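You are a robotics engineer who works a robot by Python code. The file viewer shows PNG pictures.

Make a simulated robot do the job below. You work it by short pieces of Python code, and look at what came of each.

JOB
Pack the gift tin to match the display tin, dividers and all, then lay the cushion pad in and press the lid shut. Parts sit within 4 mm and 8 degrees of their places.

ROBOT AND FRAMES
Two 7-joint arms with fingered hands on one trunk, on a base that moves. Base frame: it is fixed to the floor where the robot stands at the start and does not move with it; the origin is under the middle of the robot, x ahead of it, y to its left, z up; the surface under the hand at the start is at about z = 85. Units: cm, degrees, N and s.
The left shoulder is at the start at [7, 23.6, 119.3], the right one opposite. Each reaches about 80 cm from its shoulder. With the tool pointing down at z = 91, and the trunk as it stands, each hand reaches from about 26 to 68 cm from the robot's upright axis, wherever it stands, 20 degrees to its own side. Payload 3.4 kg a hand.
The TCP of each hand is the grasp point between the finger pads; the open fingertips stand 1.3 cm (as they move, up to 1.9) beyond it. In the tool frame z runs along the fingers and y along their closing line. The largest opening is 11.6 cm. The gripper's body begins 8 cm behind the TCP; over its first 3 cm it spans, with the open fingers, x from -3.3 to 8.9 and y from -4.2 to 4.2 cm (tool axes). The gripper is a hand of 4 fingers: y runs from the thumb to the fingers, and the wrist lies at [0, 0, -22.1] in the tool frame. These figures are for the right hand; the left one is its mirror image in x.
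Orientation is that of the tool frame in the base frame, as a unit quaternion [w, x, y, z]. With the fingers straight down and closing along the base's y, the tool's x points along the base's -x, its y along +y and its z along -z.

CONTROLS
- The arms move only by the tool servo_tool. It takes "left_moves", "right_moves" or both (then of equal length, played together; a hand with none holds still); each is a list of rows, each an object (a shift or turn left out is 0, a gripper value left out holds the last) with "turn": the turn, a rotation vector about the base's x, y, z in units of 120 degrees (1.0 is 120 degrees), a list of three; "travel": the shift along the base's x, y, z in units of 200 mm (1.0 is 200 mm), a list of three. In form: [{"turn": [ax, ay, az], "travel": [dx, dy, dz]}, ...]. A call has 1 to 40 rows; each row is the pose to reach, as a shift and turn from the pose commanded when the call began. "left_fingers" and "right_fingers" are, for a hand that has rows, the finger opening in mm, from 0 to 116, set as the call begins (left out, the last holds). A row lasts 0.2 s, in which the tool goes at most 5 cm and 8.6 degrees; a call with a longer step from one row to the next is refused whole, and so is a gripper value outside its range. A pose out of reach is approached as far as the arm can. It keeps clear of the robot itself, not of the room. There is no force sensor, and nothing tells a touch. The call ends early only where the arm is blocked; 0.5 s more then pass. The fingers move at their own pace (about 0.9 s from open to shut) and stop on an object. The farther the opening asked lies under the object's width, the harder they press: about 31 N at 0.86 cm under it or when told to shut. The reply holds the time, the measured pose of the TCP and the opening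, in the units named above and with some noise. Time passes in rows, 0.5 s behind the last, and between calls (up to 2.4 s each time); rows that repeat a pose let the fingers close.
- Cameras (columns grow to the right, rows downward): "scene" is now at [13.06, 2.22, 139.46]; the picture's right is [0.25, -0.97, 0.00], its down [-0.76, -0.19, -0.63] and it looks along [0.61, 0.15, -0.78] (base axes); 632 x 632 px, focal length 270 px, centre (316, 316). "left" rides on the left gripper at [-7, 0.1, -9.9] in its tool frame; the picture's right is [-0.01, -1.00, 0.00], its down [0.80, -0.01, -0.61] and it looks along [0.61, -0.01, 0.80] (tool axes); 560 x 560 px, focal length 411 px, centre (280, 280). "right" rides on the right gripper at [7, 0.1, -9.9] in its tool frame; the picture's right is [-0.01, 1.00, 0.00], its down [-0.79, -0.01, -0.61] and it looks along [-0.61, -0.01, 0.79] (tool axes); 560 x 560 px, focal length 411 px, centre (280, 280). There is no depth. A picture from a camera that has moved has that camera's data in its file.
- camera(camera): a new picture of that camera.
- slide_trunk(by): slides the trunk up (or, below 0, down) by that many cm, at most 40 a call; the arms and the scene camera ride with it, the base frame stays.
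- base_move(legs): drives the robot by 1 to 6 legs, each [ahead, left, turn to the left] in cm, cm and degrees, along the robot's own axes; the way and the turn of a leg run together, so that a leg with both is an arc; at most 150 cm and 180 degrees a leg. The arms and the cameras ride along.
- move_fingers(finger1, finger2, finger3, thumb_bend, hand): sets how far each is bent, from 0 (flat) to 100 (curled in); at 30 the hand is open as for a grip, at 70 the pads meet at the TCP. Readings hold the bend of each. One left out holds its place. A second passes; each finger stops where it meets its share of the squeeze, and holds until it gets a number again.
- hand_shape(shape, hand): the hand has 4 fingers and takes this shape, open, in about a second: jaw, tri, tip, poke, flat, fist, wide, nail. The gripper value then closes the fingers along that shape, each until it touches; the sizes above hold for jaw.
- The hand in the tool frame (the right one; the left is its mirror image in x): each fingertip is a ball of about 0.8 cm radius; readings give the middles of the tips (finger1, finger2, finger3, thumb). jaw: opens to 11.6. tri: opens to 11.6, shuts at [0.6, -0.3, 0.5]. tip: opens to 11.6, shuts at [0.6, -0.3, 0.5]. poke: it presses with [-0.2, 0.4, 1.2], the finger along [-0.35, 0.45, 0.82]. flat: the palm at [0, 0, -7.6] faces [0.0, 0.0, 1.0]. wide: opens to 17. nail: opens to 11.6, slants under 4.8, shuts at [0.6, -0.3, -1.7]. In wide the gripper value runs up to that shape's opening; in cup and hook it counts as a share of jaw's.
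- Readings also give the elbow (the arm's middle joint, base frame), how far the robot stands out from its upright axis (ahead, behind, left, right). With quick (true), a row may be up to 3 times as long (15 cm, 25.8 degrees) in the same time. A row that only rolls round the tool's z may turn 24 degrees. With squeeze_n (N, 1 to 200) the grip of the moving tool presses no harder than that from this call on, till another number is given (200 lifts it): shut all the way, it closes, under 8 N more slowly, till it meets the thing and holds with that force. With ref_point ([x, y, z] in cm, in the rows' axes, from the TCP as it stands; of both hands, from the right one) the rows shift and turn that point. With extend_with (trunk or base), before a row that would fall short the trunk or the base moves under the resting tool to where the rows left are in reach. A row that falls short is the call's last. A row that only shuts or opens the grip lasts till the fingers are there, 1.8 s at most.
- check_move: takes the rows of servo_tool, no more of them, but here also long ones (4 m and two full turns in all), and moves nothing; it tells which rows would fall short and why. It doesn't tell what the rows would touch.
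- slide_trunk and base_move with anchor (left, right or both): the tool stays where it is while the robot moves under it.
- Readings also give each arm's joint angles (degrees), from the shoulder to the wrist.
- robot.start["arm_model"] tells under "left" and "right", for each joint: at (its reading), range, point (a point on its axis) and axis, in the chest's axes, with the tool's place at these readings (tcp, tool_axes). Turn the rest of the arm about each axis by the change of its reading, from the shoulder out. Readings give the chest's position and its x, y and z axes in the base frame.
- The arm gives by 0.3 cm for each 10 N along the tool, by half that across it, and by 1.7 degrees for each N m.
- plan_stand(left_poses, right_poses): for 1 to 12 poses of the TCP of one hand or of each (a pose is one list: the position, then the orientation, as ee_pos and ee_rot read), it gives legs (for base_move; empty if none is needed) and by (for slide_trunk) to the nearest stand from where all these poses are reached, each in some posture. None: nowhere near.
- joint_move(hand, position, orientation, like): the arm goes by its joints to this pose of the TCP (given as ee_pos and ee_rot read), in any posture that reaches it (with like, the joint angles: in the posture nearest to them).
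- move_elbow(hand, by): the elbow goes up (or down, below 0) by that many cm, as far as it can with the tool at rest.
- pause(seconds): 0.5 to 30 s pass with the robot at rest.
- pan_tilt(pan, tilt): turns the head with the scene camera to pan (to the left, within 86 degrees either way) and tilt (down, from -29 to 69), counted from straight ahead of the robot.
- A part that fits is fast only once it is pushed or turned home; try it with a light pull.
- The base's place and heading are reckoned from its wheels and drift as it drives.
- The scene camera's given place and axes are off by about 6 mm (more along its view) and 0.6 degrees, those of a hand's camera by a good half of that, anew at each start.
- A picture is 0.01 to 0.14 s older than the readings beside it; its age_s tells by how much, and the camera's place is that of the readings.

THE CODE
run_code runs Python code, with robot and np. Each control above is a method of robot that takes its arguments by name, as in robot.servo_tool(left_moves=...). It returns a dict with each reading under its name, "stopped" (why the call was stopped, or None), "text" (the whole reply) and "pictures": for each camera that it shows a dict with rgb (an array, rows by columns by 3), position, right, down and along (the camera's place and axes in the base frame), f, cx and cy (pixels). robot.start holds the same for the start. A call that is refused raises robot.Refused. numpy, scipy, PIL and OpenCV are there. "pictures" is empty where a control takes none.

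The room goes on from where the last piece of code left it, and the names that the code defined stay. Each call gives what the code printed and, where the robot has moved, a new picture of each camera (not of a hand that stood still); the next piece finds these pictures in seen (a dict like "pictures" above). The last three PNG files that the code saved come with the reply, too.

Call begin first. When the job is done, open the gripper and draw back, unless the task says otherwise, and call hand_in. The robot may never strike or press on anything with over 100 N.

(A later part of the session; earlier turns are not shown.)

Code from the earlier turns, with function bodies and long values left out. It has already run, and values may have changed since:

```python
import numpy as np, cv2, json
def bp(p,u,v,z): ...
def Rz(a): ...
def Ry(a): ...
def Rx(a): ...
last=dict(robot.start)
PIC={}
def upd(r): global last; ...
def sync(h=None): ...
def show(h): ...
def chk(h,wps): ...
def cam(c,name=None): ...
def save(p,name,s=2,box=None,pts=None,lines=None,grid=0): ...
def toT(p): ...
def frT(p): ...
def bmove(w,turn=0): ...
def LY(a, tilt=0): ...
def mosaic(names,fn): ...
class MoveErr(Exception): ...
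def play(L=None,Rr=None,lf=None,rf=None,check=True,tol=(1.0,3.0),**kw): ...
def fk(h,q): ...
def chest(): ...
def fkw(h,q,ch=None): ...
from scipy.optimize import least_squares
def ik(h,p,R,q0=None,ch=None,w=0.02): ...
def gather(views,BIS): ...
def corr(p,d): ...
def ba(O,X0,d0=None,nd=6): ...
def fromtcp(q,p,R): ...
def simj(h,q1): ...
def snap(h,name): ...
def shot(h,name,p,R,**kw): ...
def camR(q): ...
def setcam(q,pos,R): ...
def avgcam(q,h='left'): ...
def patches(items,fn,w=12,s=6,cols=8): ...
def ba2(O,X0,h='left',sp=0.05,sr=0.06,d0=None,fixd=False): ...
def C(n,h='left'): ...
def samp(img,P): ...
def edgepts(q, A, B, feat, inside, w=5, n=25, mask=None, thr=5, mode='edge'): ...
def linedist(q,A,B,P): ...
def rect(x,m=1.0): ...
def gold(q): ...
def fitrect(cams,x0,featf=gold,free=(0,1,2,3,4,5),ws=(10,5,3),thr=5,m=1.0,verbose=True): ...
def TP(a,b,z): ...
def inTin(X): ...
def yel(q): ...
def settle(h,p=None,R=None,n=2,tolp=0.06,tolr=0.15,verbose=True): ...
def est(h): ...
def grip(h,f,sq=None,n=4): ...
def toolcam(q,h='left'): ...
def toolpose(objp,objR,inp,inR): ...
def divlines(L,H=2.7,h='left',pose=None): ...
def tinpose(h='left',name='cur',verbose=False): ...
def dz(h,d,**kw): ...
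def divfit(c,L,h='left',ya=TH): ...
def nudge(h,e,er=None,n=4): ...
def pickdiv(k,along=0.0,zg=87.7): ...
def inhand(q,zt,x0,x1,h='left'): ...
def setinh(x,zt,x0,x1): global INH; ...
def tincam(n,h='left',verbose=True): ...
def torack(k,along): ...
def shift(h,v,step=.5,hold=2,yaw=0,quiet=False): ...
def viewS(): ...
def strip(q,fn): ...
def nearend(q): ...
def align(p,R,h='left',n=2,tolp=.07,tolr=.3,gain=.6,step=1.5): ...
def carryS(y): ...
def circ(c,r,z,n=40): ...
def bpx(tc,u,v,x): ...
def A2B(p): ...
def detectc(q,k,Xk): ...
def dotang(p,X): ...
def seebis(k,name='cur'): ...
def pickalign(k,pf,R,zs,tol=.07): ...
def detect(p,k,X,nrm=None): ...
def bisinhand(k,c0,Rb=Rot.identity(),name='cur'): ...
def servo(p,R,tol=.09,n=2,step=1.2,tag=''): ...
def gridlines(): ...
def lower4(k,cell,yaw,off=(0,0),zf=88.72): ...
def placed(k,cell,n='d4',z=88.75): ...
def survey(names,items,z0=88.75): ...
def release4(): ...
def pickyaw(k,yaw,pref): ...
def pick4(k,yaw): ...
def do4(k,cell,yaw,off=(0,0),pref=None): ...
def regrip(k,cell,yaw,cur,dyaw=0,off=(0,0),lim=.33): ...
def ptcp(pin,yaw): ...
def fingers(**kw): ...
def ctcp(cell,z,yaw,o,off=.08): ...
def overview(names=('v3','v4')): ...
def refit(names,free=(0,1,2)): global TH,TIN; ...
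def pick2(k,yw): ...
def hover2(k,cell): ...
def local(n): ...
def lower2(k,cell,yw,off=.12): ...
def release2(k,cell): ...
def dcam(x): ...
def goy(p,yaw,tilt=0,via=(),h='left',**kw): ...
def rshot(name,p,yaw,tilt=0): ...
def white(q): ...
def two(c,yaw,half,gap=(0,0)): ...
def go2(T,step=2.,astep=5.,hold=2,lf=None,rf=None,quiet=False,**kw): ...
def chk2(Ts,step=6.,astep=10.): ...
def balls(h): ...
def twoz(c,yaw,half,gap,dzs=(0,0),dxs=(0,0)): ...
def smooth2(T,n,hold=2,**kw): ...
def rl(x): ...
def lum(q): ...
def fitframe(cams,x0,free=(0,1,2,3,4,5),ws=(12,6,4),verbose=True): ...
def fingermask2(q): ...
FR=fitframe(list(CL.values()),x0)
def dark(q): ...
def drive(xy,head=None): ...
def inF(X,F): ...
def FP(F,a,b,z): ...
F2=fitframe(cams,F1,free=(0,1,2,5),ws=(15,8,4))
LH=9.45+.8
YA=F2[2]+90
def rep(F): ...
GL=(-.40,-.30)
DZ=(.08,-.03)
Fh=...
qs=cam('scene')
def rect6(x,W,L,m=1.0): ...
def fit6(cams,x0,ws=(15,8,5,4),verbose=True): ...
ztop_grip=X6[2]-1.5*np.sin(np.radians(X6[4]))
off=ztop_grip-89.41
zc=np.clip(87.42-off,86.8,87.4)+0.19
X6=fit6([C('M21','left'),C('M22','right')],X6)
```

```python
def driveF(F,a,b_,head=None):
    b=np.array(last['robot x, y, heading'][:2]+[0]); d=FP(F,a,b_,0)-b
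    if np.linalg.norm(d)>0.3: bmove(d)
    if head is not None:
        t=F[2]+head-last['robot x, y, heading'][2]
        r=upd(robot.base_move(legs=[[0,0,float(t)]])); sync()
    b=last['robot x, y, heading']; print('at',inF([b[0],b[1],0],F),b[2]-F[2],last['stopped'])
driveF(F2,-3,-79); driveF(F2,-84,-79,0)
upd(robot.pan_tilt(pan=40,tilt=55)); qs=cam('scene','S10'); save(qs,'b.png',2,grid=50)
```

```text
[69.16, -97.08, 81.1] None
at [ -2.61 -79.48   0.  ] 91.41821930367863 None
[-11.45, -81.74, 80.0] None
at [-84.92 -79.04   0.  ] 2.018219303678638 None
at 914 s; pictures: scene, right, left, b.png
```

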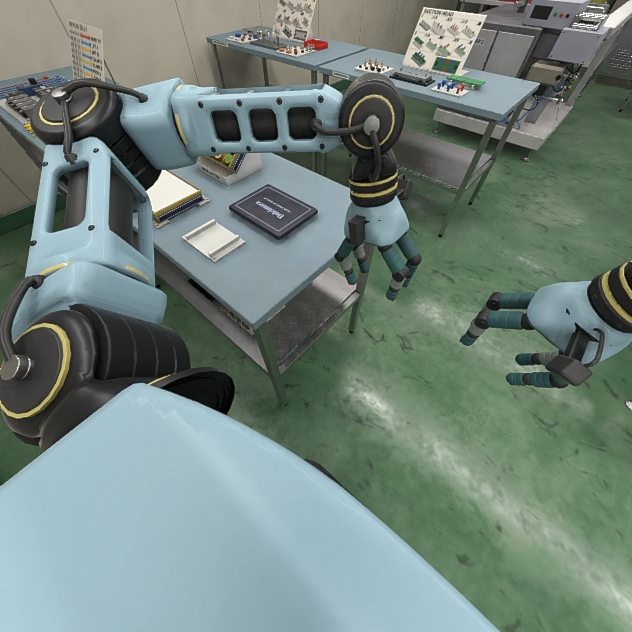

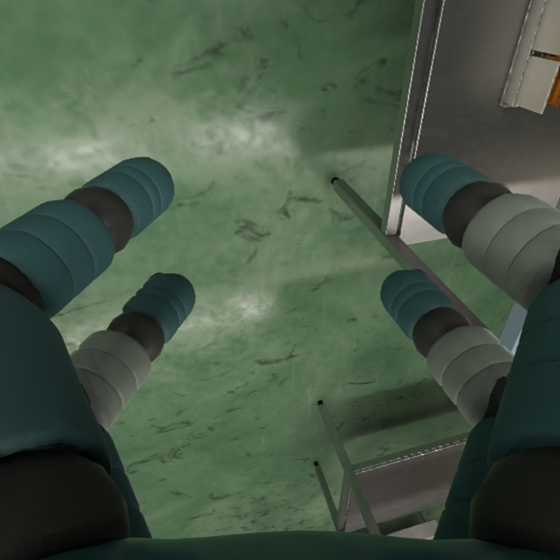

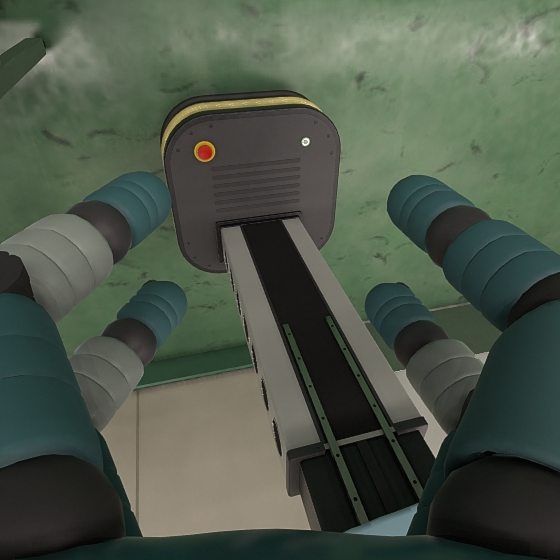

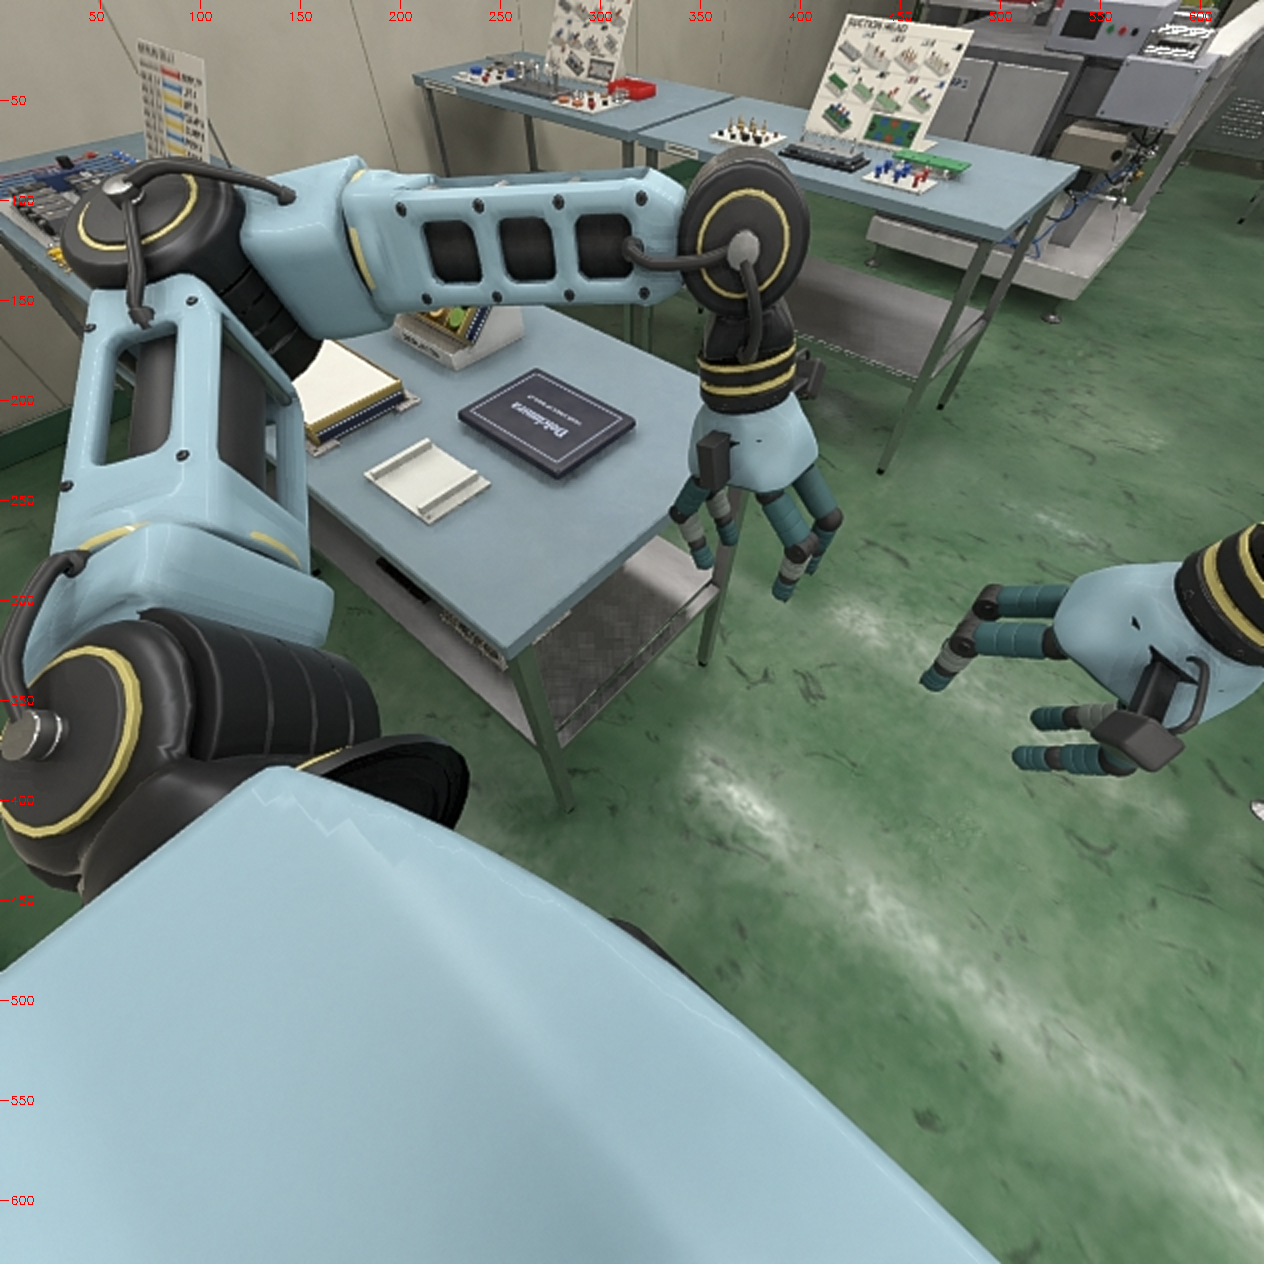

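```python
q=PIC['S10']
A=bp(q,506/2,648/2,85.05); B=bp(q,315/2,497/2,85.05); Cc=bp(q,660/2,520/2,85.05)
ya=np.degrees(np.arctan2((B-A)[1],(B-A)[0]))-90; yb=np.degrees(np.arctan2((Cc-A)[1],(Cc-A)[0])); print(A,ya,yb)
ya=(ya+yb)/2
o=A-Rz(ya).apply([30.2,-39.8,85.05]); TF=np.array([o[0],o[1],ya]); b=last['robot x, y, heading']; print(TF,inF([b[0],b[1],0],TF),b[2]-ya)
print('lid',inF(bp(q,547/2,419/2,87.63),TF),'leg',inF(bp(q,566/2,812/2,0),TF))
driveF(TF,0,0)
upd(robot.pan_tilt(pan=0,tilt=55)); qs=cam('scene','S11'); save(qs,'b.png',2,grid=50); snap('left','N0'); snap('right','N1')
```

```text
[ 23.25 -45.65  85.05] -8.384719086963173 -9.594213724734075
[-0.36 -1.62 -8.99] [  1.3  -81.07   0.  ] 0.6894664058486235
lid [ 64.61 -12.26  87.63] leg [ 32.87 -35.53   0.  ]
[0.06, 1.91, -9.2] None
at [-0.14  3.56  0.  ] -0.21053359415137507 None
at 920 s; pictures: scene, right, left, b.png
```

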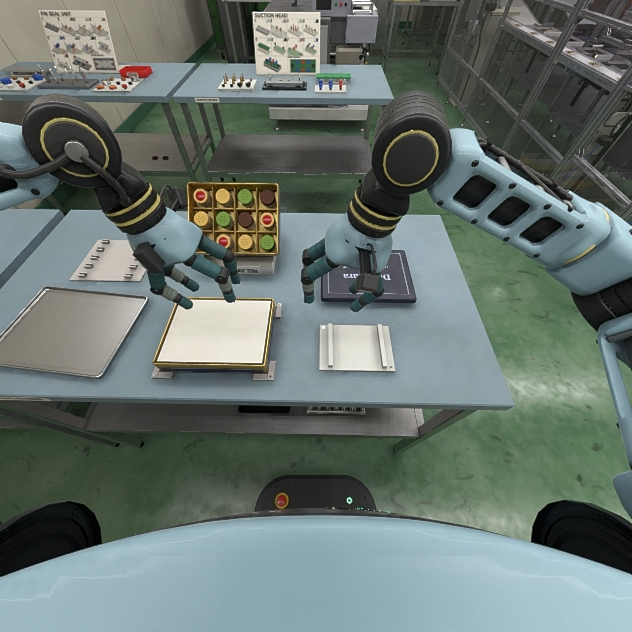

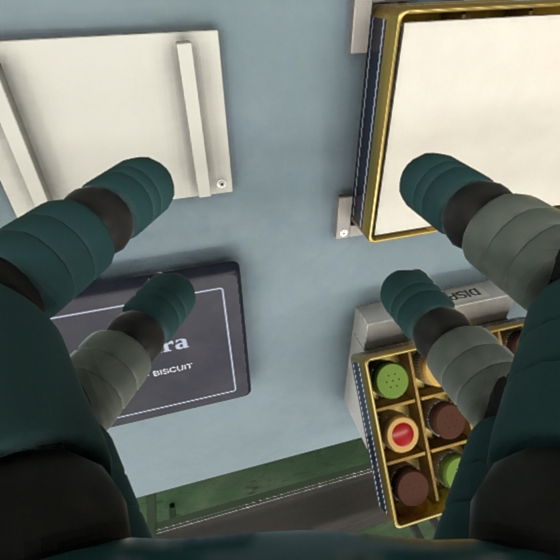

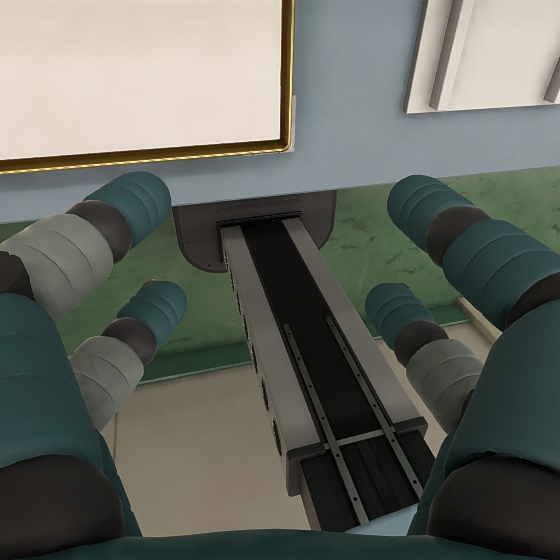

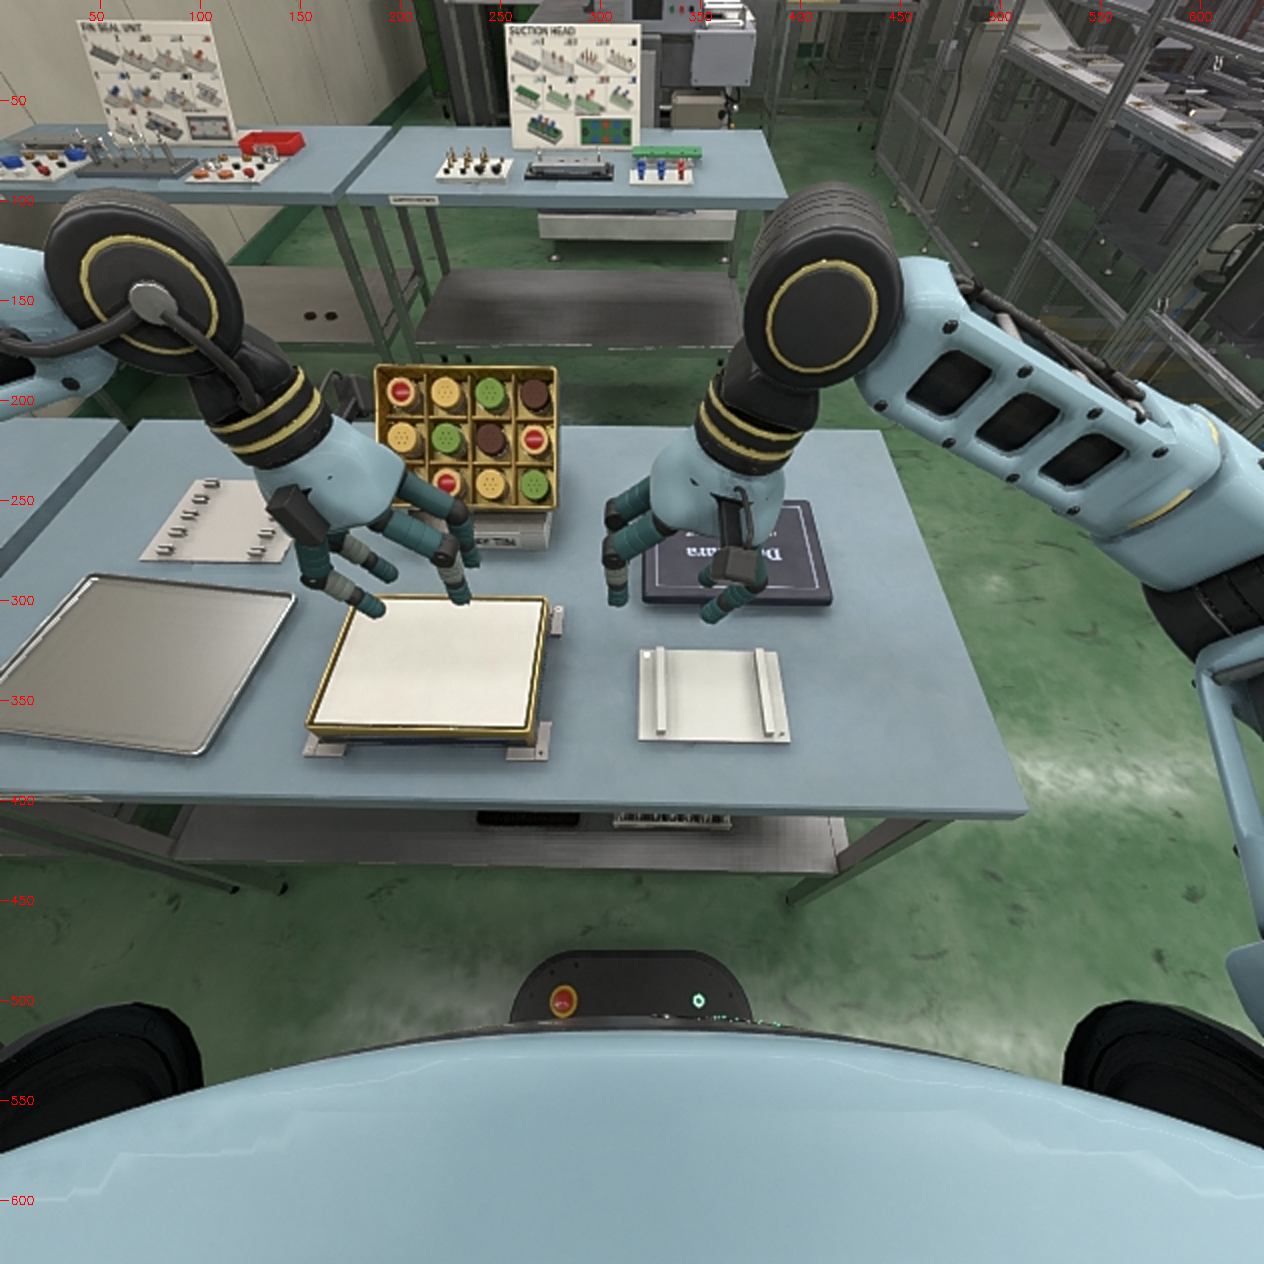

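```python
c0,c1=C('N0','left'),C('N1','right')
p1=bp(c0,294,151,89.53); p2=bp(c0,0,172,89.53); p3=bp(c1,369,242,89.53); print(p1,p2,p3)
ya=np.degrees(np.arctan2((p2-p1)[1],(p2-p1)[0]))-90
ctr=p1+Rz(ya).apply([9.06,11.98,0])
T=fitrect([c0,c1],[ctr[0],ctr[1],ya,18.13,23.97,89.53],free=(0,1,2),ws=(15,8,4,3)); print(T)
TIN=T; TH=float(T[2])
b=last['robot x, y, heading']; print('base in tin frame',inF([b[0],b[1],0],TIN),b[2]-TH)
driveF(TIN,7.3-45.3,-3-25)
upd(robot.slide_trunk(by=-6)); sync(); print(last['chest position'],last['left_ee_pos'])
snap('left','N2'); snap('right','N3'); mosaic(['N2','N3'],'a.png')
```

```text
[38.39  6.58 89.53] [42.04 26.07 89.53] [56.01  3.84 89.53]
[(0, 20, 0.2), (2, 13, 0.1), (1, 8, -0.9)]
[ 49.45  17.07 -10.05  18.13  23.97  89.53]
base in tin frame [-46.   -23.55   0.  ] 0.8488020338369484
[7.7, -3.75, -8.6] None
at [-37.48 -27.78   0.  ] 1.448802033836948 None
[7.79, -3.97, 116.04] [50.58, 6.42, 103.41]
at 923 s; pictures: scene, right, left, a.png
```

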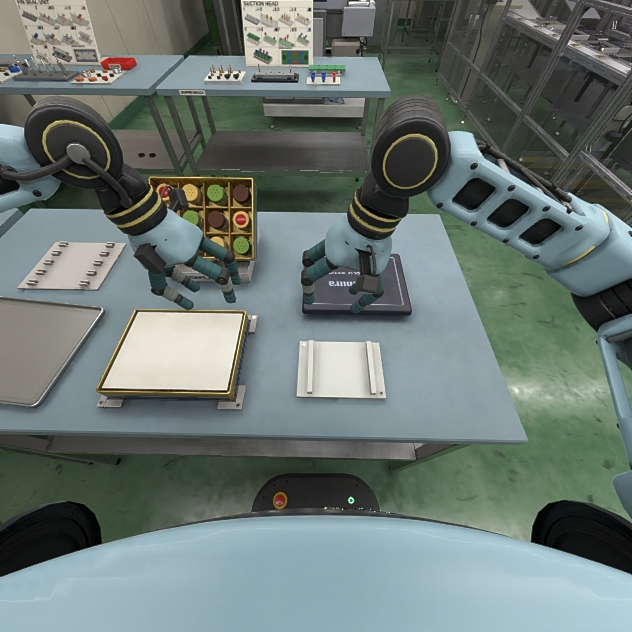

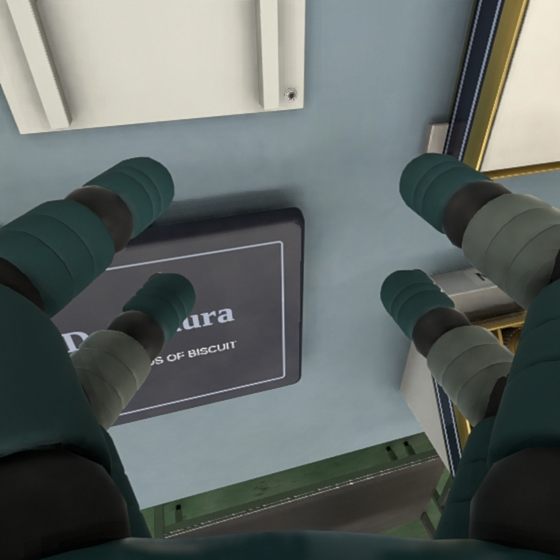

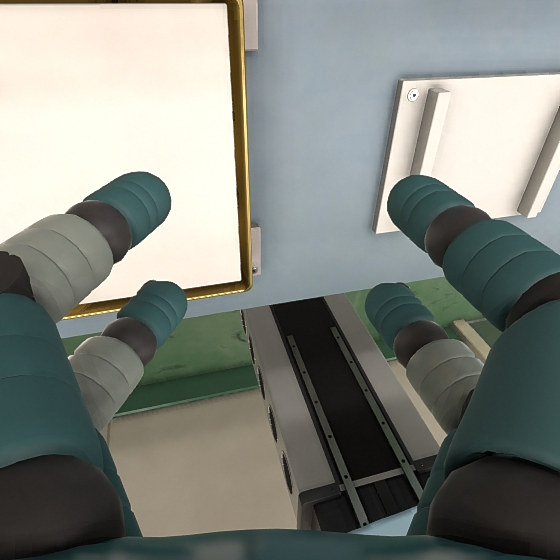

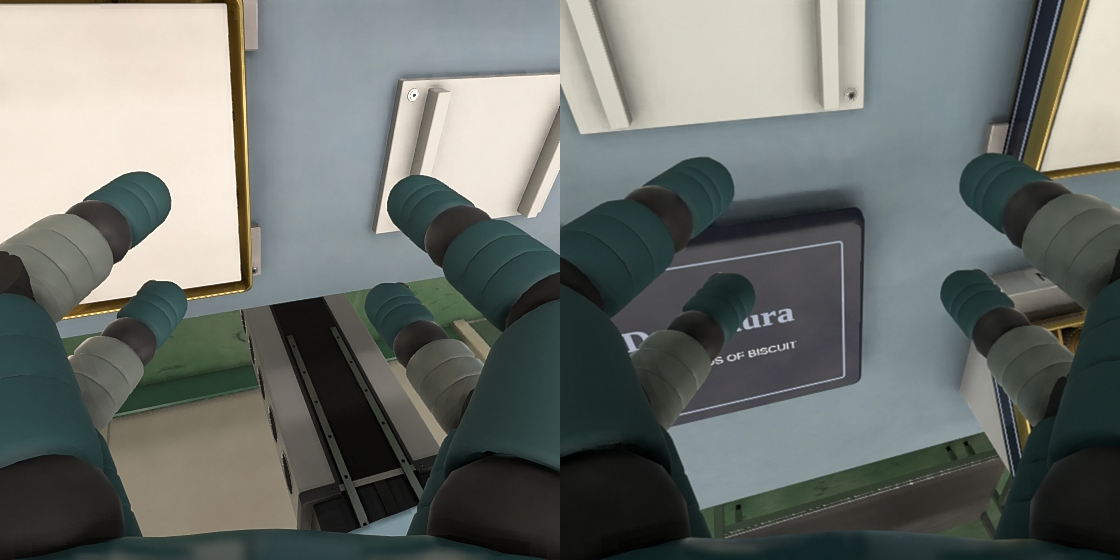

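```python
T=fitrect([C('N2','left'),C('N3','right')],TIN,free=(0,1,2),ws=(15,8,4,3)); print(T); TIN=T; TH=float(T[2])
LH=12.5+.8
cr=C('N3','right'); pc=bp(cr,283.5,241,87.63); pc2=bp(cr,285,376,87.63); print(inF(pc,TIN),inF(pc2,TIN))
Fl=fitframe([cr],[*(pc+Rz(TH).apply([7.69,-10.48,0]))[:2],TH,FR[3],FR[4],87.63],free=(0,1,2),ws=(12,6,4)); print(Fl,inF(Fl[:2],TIN))
chk2([two(TP(0,0,100),TH,LH),two(TP(0,0,89),TH,LH),two(TP(0,0,93),TH,LH),two(FP(Fl,0,0,93),Fl[2],LH),two(FP(Fl,0,0,86.5),Fl[2],LH)])
go2(two(TP(0,0,100),TH,LH),step=3,hold=3); snap('left','N4'); snap('right','N5')
go2(two(TP(0,0,95),TH,LH),step=2,hold=3); snap('left','N6'); snap('right','N7')
go2(two(TP(0,0,92),TH,LH),step=1.5,hold=3); snap('left','N8'); snap('right','N9')
cams=[C('N%d'%i,'left' if i%2==0 else 'right') for i in range(4,10)]
T=fitrect(cams,TIN,free=(0,1,2,5),ws=(8,4,3)); print(T,T-TIN)
for i in range(0,6,2): print(fitrect(cams[i:i+2],T,free=(0,1,2),ws=(4,3),verbose=False)-T)
rep(T); mosaic(['N4','N5','N8','N9'],'a.png')
```

```text
[(0, 8, 0.0), (2, 25, 0.0), (1, 6, -0.0)]
[49.45 16.95 -9.86 18.13 23.97 89.53]
[ 12.6  -25.45  87.63] [ 27.85 -25.51  87.63]
[(0, 14, 0.1), (1, 19, -0.1), (3, 25, 0.0)]
[ 63.24 -22.04 -10.    15.38  20.96  87.63] [ 20.26 -36.05   0.  ]
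16 every row is in reach
left fingertips at the last pose, as now bent (base frame): [[67.5, -9.2, 86.4], [63.8, -8.5, 86.4], [62.5, -15.6, 88.2], [66.3, -16.3, 88.2]]
right fingertips at the last pose, as now bent (base frame): [[60.4, -27.7, 88.4], [64.1, -28.2, 88.4], [62.9, -35.4, 86.5], [59.1, -34.7, 86.4]]
left t 925.2 pos [ 51.19  26.74 101.33] err [ 0.06  0.14 -0.08] [ 0.04  0.4  -0.25] open 5.89 J [110.7, 89.9, -98.4, 111.5, -71.3, 96.0, -67.0]
right t 925.2 pos [ 47.84   7.1  101.35] err [ 0.07 -0.2  -0.06] [-0.02 -0.09  0.02] open 5.88 J [85.9, -6.2, -73.9, 83.0, 83.9, -90.7, -1.3]
left t 926.5 pos [51.1  26.62 96.26] err [-0.03  0.02 -0.15] [-0.12 -0.16 -0.18] open 5.89 J [105.3, 91.9, -101.7, 113.7, -75.1, 87.9, -69.1]
right t 926.5 pos [47.9   7.24 96.45] err [ 0.13 -0.06  0.04] [ 0.1  -0.1   0.02] open 5.88 J [81.9, -4.9, -79.1, 84.6, 80.8, -85.4, -1.3]
left t 927.6 pos [51.02 26.65 93.45] err [-0.11  0.05  0.04] [-0.12 -0.16 -0.18] open 5.89 J [101.9, 92.0, -103.7, 113.5, -77.1, 83.2, -70.7]
right t 927.6 pos [47.94  7.35 93.32] err [ 0.17  0.05 -0.09] [ 0.1  -0.1   0.02] open 5.88 J [79.0, -4.5, -81.6, 84.5, 78.4, -82.7, -1.8]
[(0, 17, 0.7), (2, 9, 0.2), (1, 18, -0.8), (3, 5, -0.3), (0, 13, 0.2), (1, 14, 1.5), (0, 12, -1.0), (1, 14, -0.2)]
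[49.5  16.99 -9.93 18.13 23.97 89.49] [ 0.05  0.05 -0.07  0.    0.   -0.04]
[-0.01 -0.01 -0.3   0.    0.    0.  ]
[ -3.36 -20.3    0.32   0.     0.     0.  ]
[0.55 3.47 0.16 0.   0.   0.  ]
left [[1.81, 13.43, 91.99], [-1.98, 13.41, 92.06], [-1.99, 6.19, 93.82], [1.89, 6.1, 93.96]] [50.0, 50.0, 50.0, 49.0]
right [[-1.88, -6.1, 93.83], [2.0, -6.01, 93.86], [1.97, -13.34, 91.93], [-1.81, -13.2, 91.82]] [50.0, 50.0, 50.0, 50.0]
at 928 s; pictures: scene, right, left, a.png
```

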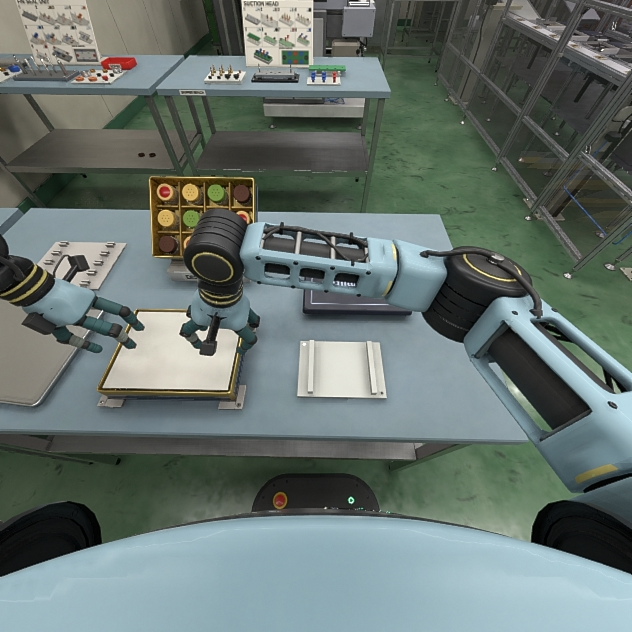

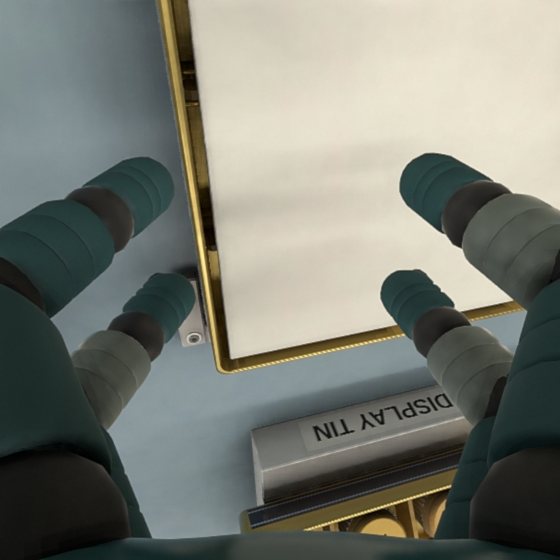

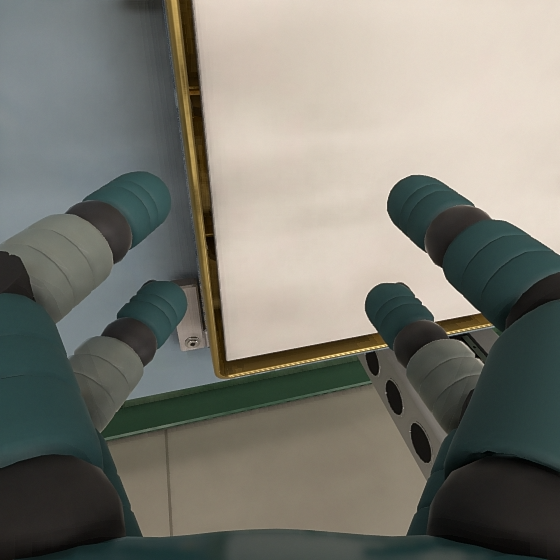

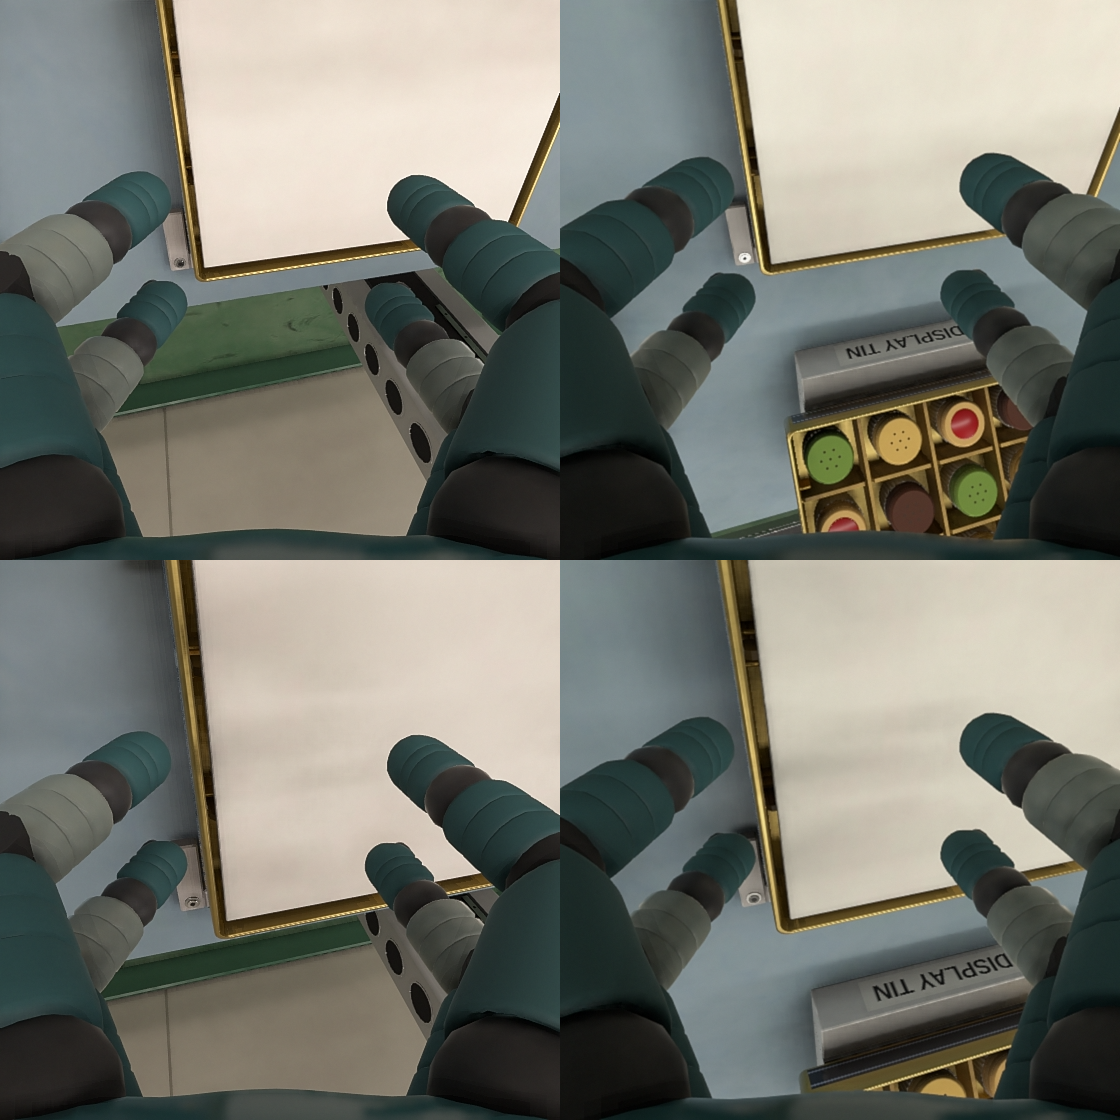

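```python
go2(two(TP(0,0,99),TH,LH-2),step=2.5,hold=3,quiet=True); snap('left','N10'); snap('right','N11')
go2(twoz(TP(0,0,105),TH,LH-2.5,(0,0),dxs=(-3,3)),step=2.5,hold=3,quiet=True); snap('left','N12'); snap('right','N13')
go2(twoz(TP(0,0,103),TH,LH-2.5,(0,0),dxs=(2,-2)),step=2.5,hold=3,quiet=True); snap('left','N14'); snap('right','N15')
names=['N%d'%i for i in range(4,16)]
cams=[C(n,'left' if i%2==0 else 'right') for i,n in enumerate(names)]
T=fitrect(cams,T,free=(0,1,2,5),ws=(5,4,3)); print('tin',T)
P=fitrect(cams,[*TP(.12,.04,0)[:2],T[2]-.37,16.78,22.6,89.15],featf=white,free=(0,1,2,5),ws=(6,4,3)); print('pad',P,inF(P[:2],T),P[2]-T[2])
for i in range(6,12,2): print(fitrect(cams[i:i+2],T,free=(0,1,2),ws=(4,3),verbose=False)-T)
Tf=fitrect(cams,T,ws=(4,3),verbose=False); print('free',Tf)
save(cams[8],'a.png',2,lines=rl(T)+rl(P)); save(cams[9],'b.png',2,lines=rl(T)+rl(P))
```

```text
[(0, 17, 0.3), (2, 10, -0.1), (1, 18, -1.5), (3, 5, -0.1), (0, 13, -0.0), (1, 14, 0.8), (0, 11, -1.2), (1, 14, -1.0), (0, 18, 0.1), (2, 11, 0.2), (3, 15, 0.9), (1, 20, -0.6), (2, 12, -1.0), (3, 7, -0.2), (0, 20, 0.3), (2, 16, -0.4), (3, 13, 0.1), (1, 18, 0.5), (2, 12, -0.2), (3, 15, -0.2), (0, 21, -0.0), (2, 19, 0.4), (3, 17, 1.7), (1, 23, 0.7), (2, 17, -0.1), (3, 15, -0.9)]
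tin [49.54 16.98 -9.96 18.13 23.97 89.52]
[(0, 16, 0.3), (2, 13, -0.2), (1, 18, -1.6), (3, 8, -0.1), (0, 13, -0.1), (1, 14, 0.7), (0, 13, -1.2), (1, 13, -1.1), (0, 19, 0.2), (2, 15, 0.0), (3, 16, 0.9), (1, 21, -0.8), (2, 16, -0.7), (3, 11, -0.3), (0, 24, 0.4), (2, 16, -0.6), (3, 14, 0.3), (1, 20, 0.3), (2, 13, -0.1), (3, 15, -0.4), (0, 22, 0.1), (2, 19, 0.3), (3, 18, 1.8), (1, 24, 0.5), (2, 18, -0.1), (3, 16, -1.0)]
pad [ 49.68  17.02 -10.05  16.78  22.6   89.14] [0.13 0.06 0.  ] -0.08427981252581951
[-0.02 -0.   -0.    0.    0.    0.  ]
[0.03 0.01 0.05 0.   0.   0.  ]
[ 0.03 -0.02 -0.    0.    0.    0.  ]
free [49.54 16.98 -9.96 18.04 23.9  89.56]
at 932 s; pictures: scene, right, left, a.png, b.png
```

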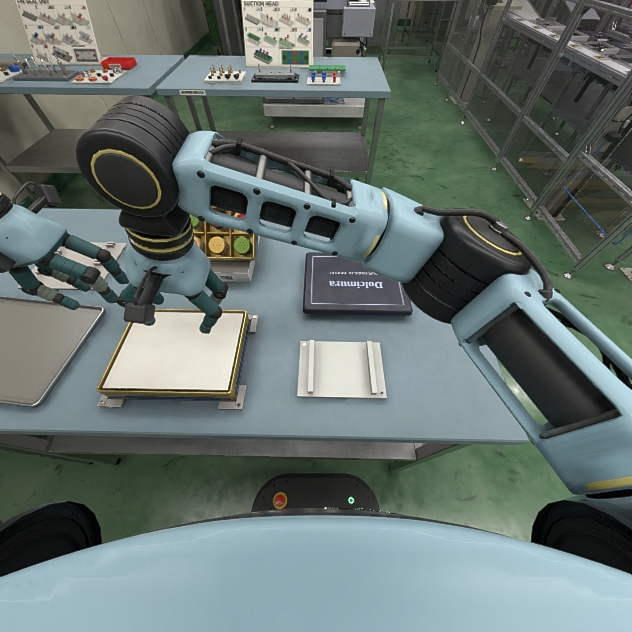

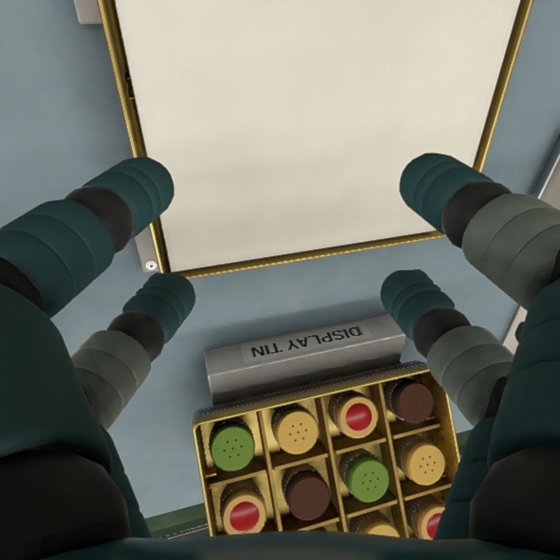

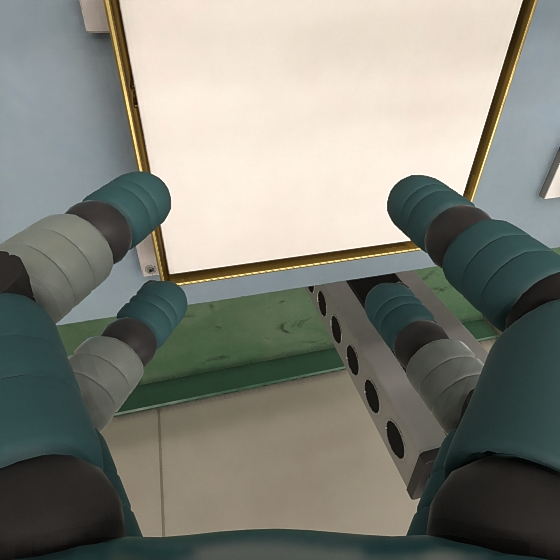

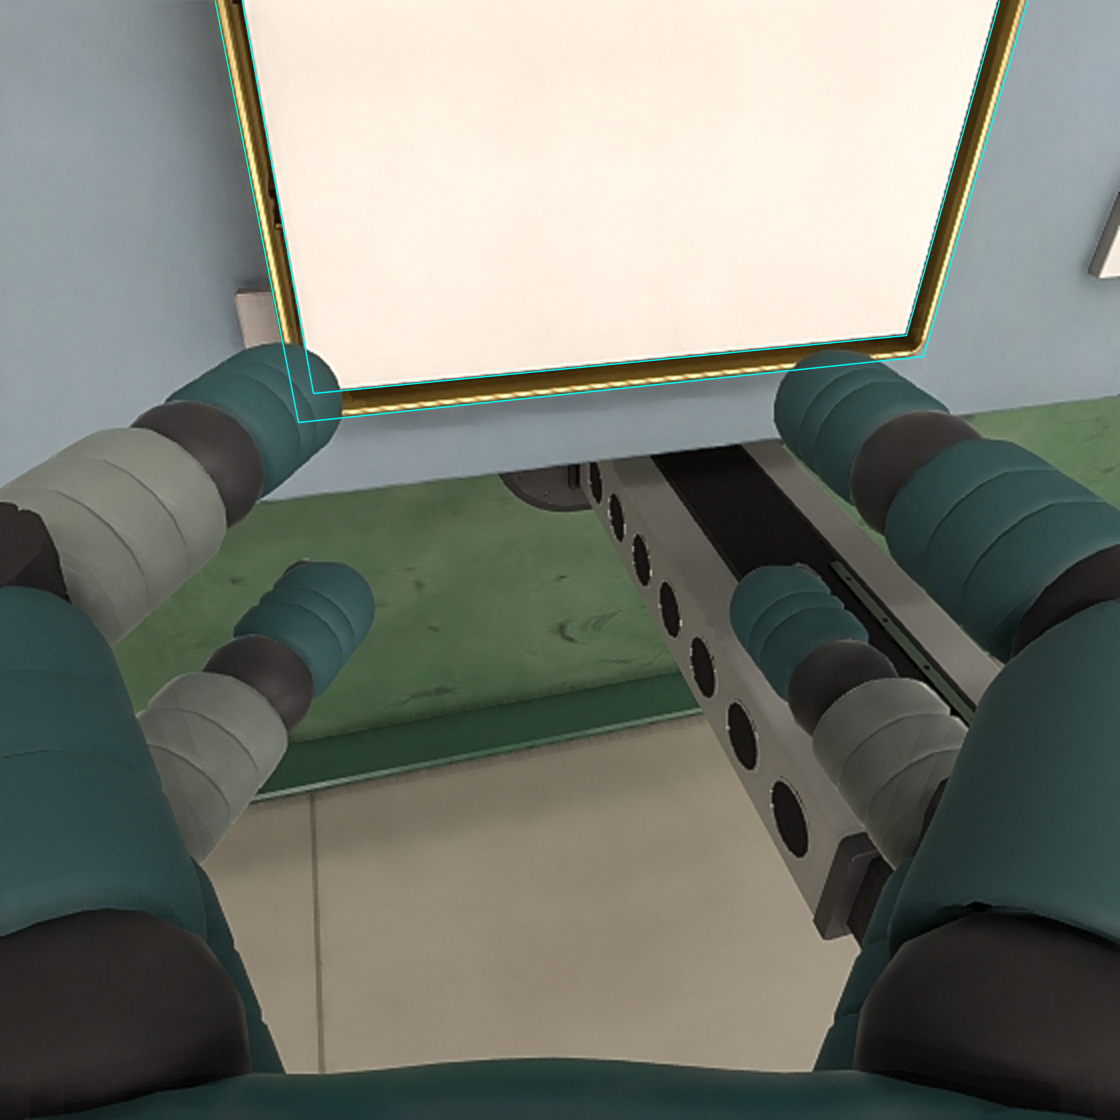

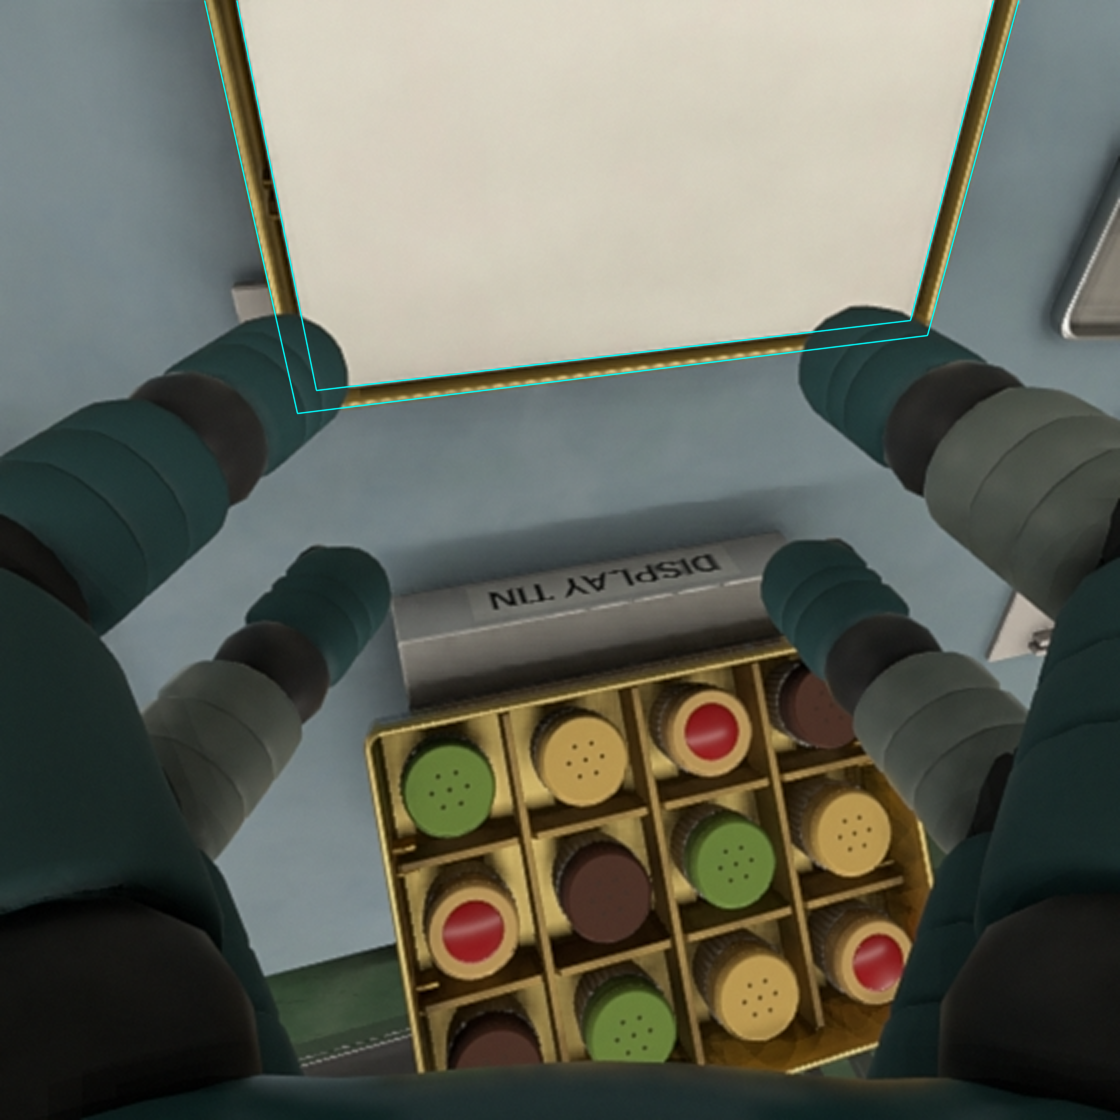

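```python
TIN=T.copy(); TH=float(TIN[2])
go2(two(TP(0,-30,101),TH,LH,(.5,.5)),step=3.5,hold=0,quiet=True)
go2(two(FP(Fl,0,0,97),Fl[2],LH,(.5,.5)),step=3,hold=3); snap('left','O0'); snap('right','O1')
X6=fit6([C('O0','left'),C('O1','right')],[Fl[0],Fl[1],87.63,Fl[2],0,0]); print(X6)
Fl[:3]=X6[0],X6[1],X6[3]
go2(two(FP(Fl,0,0,90.5),Fl[2],LH,(.5,.5)),step=2,hold=4); snap('left','O2'); snap('right','O3')
cams=[C('O0','left'),C('O1','right'),C('O2','left'),C('O3','right')]
X6=fit6(cams,X6); print(X6); Fl[:3]=X6[0],X6[1],X6[3]
for q,i in((cams[2],3),(cams[3],2)):
    A,B,ins=rect([Fl[0],Fl[1],Fl[2],19.15,25.0,86.8],1.5)[i]; P=edgepts(q,A,B,dark(q),ins,w=8,n=30,mask=fingermask2(q)); X=np.array([inF(bp(q,u,v,86.8),Fl) for u,v in P]); print(i,np.round(X[:,1],2),inF(q['position'],Fl))
rep(Fl); mosaic(['O0','O1','O2','O3'],'a.png')
```

```text
left t 937.4 pos [ 65.1  -11.81  98.35] err [ 0.08  0.1  -0.06] [-0.01 -0.17 -0.05] open 5.89 J [96.0, 11.5, -93.4, 56.4, -73.2, 80.9, -47.2]
right t 937.4 pos [ 61.52 -32.    98.2 ] err [ 0.07  0.18 -0.21] [ 0.1  -0.1   0.15] open 5.88 J [77.0, 35.7, -60.8, 70.9, 85.3, -98.1, -56.4]
[(0, 24, 0.5, 0.1), (2, 13, 0.4, 0.0), (3, 37, 0.4, 0.1), (1, 26, -0.4, 0.0), (2, 35, -0.5, 0.1), (3, 8, -0.7, 0.0)]
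[ 63.25 -22.12  87.64 -10.11  -0.14  -0.07]
left t 939.0 pos [ 65.35 -11.86  91.93] err [0.29 0.12 0.02] [ 0.   -0.05  0.05] open 5.89 J [91.9, 10.6, -98.4, 55.4, -72.8, 74.1, -49.0]
right t 939.0 pos [ 61.51 -32.25  91.74] err [ 0.06  0.   -0.17] [ 0.13  0.06 -0.07] open 5.88 J [72.5, 37.0, -65.0, 71.3, 84.9, -90.4, -57.7]
[(0, 23, -0.1, 0.0), (2, 13, 1.0, 0.0), (3, 37, 0.6, 0.2), (1, 26, -0.2, 0.2), (2, 35, -0.6, 0.2), (3, 8, -1.5, 0.1), (0, 16, 0.2, 0.1), (3, 39, -1.4, 0.2), (1, 18, 0.1, 0.3), (2, 35, 1.4, 0.1)]
[ 63.25 -22.12  87.57  -9.89  -0.21  -0.18]
3 [12.58 12.58 12.58 12.43 12.42 12.43 12.43 12.42 12.45 12.42 12.57 12.57 12.57 12.56 12.56 12.53 12.52 12.56 12.56 12.57 12.57 12.57 12.56 12.56 12.56 12.56] [  7.28  13.03 101.32]
2 [-12.57 -12.57 -12.57 -12.57 -12.57 -12.57 -12.57 -12.53 -12.51 -12.55 -12.56 -12.56 -12.57 -12.57 -12.57 -12.55 -12.55 -12.53 -12.53 -12.53 -12.53 -12.56
 -12.58 -12.57 -12.58] [ -6.43 -12.81 100.92]
left [[2.18, 14.0, 90.48], [-1.61, 13.99, 90.55], [-1.61, 6.77, 92.31], [2.26, 6.67, 92.44]] [50.0, 50.0, 50.0, 49.0]
right [[-1.97, -6.54, 92.25], [1.91, -6.47, 92.27], [1.82, -13.81, 90.34], [-1.96, -13.64, 90.24]] [50.0, 50.0, 50.0, 50.0]
at 939 s; pictures: scene, right, left, a.png
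```

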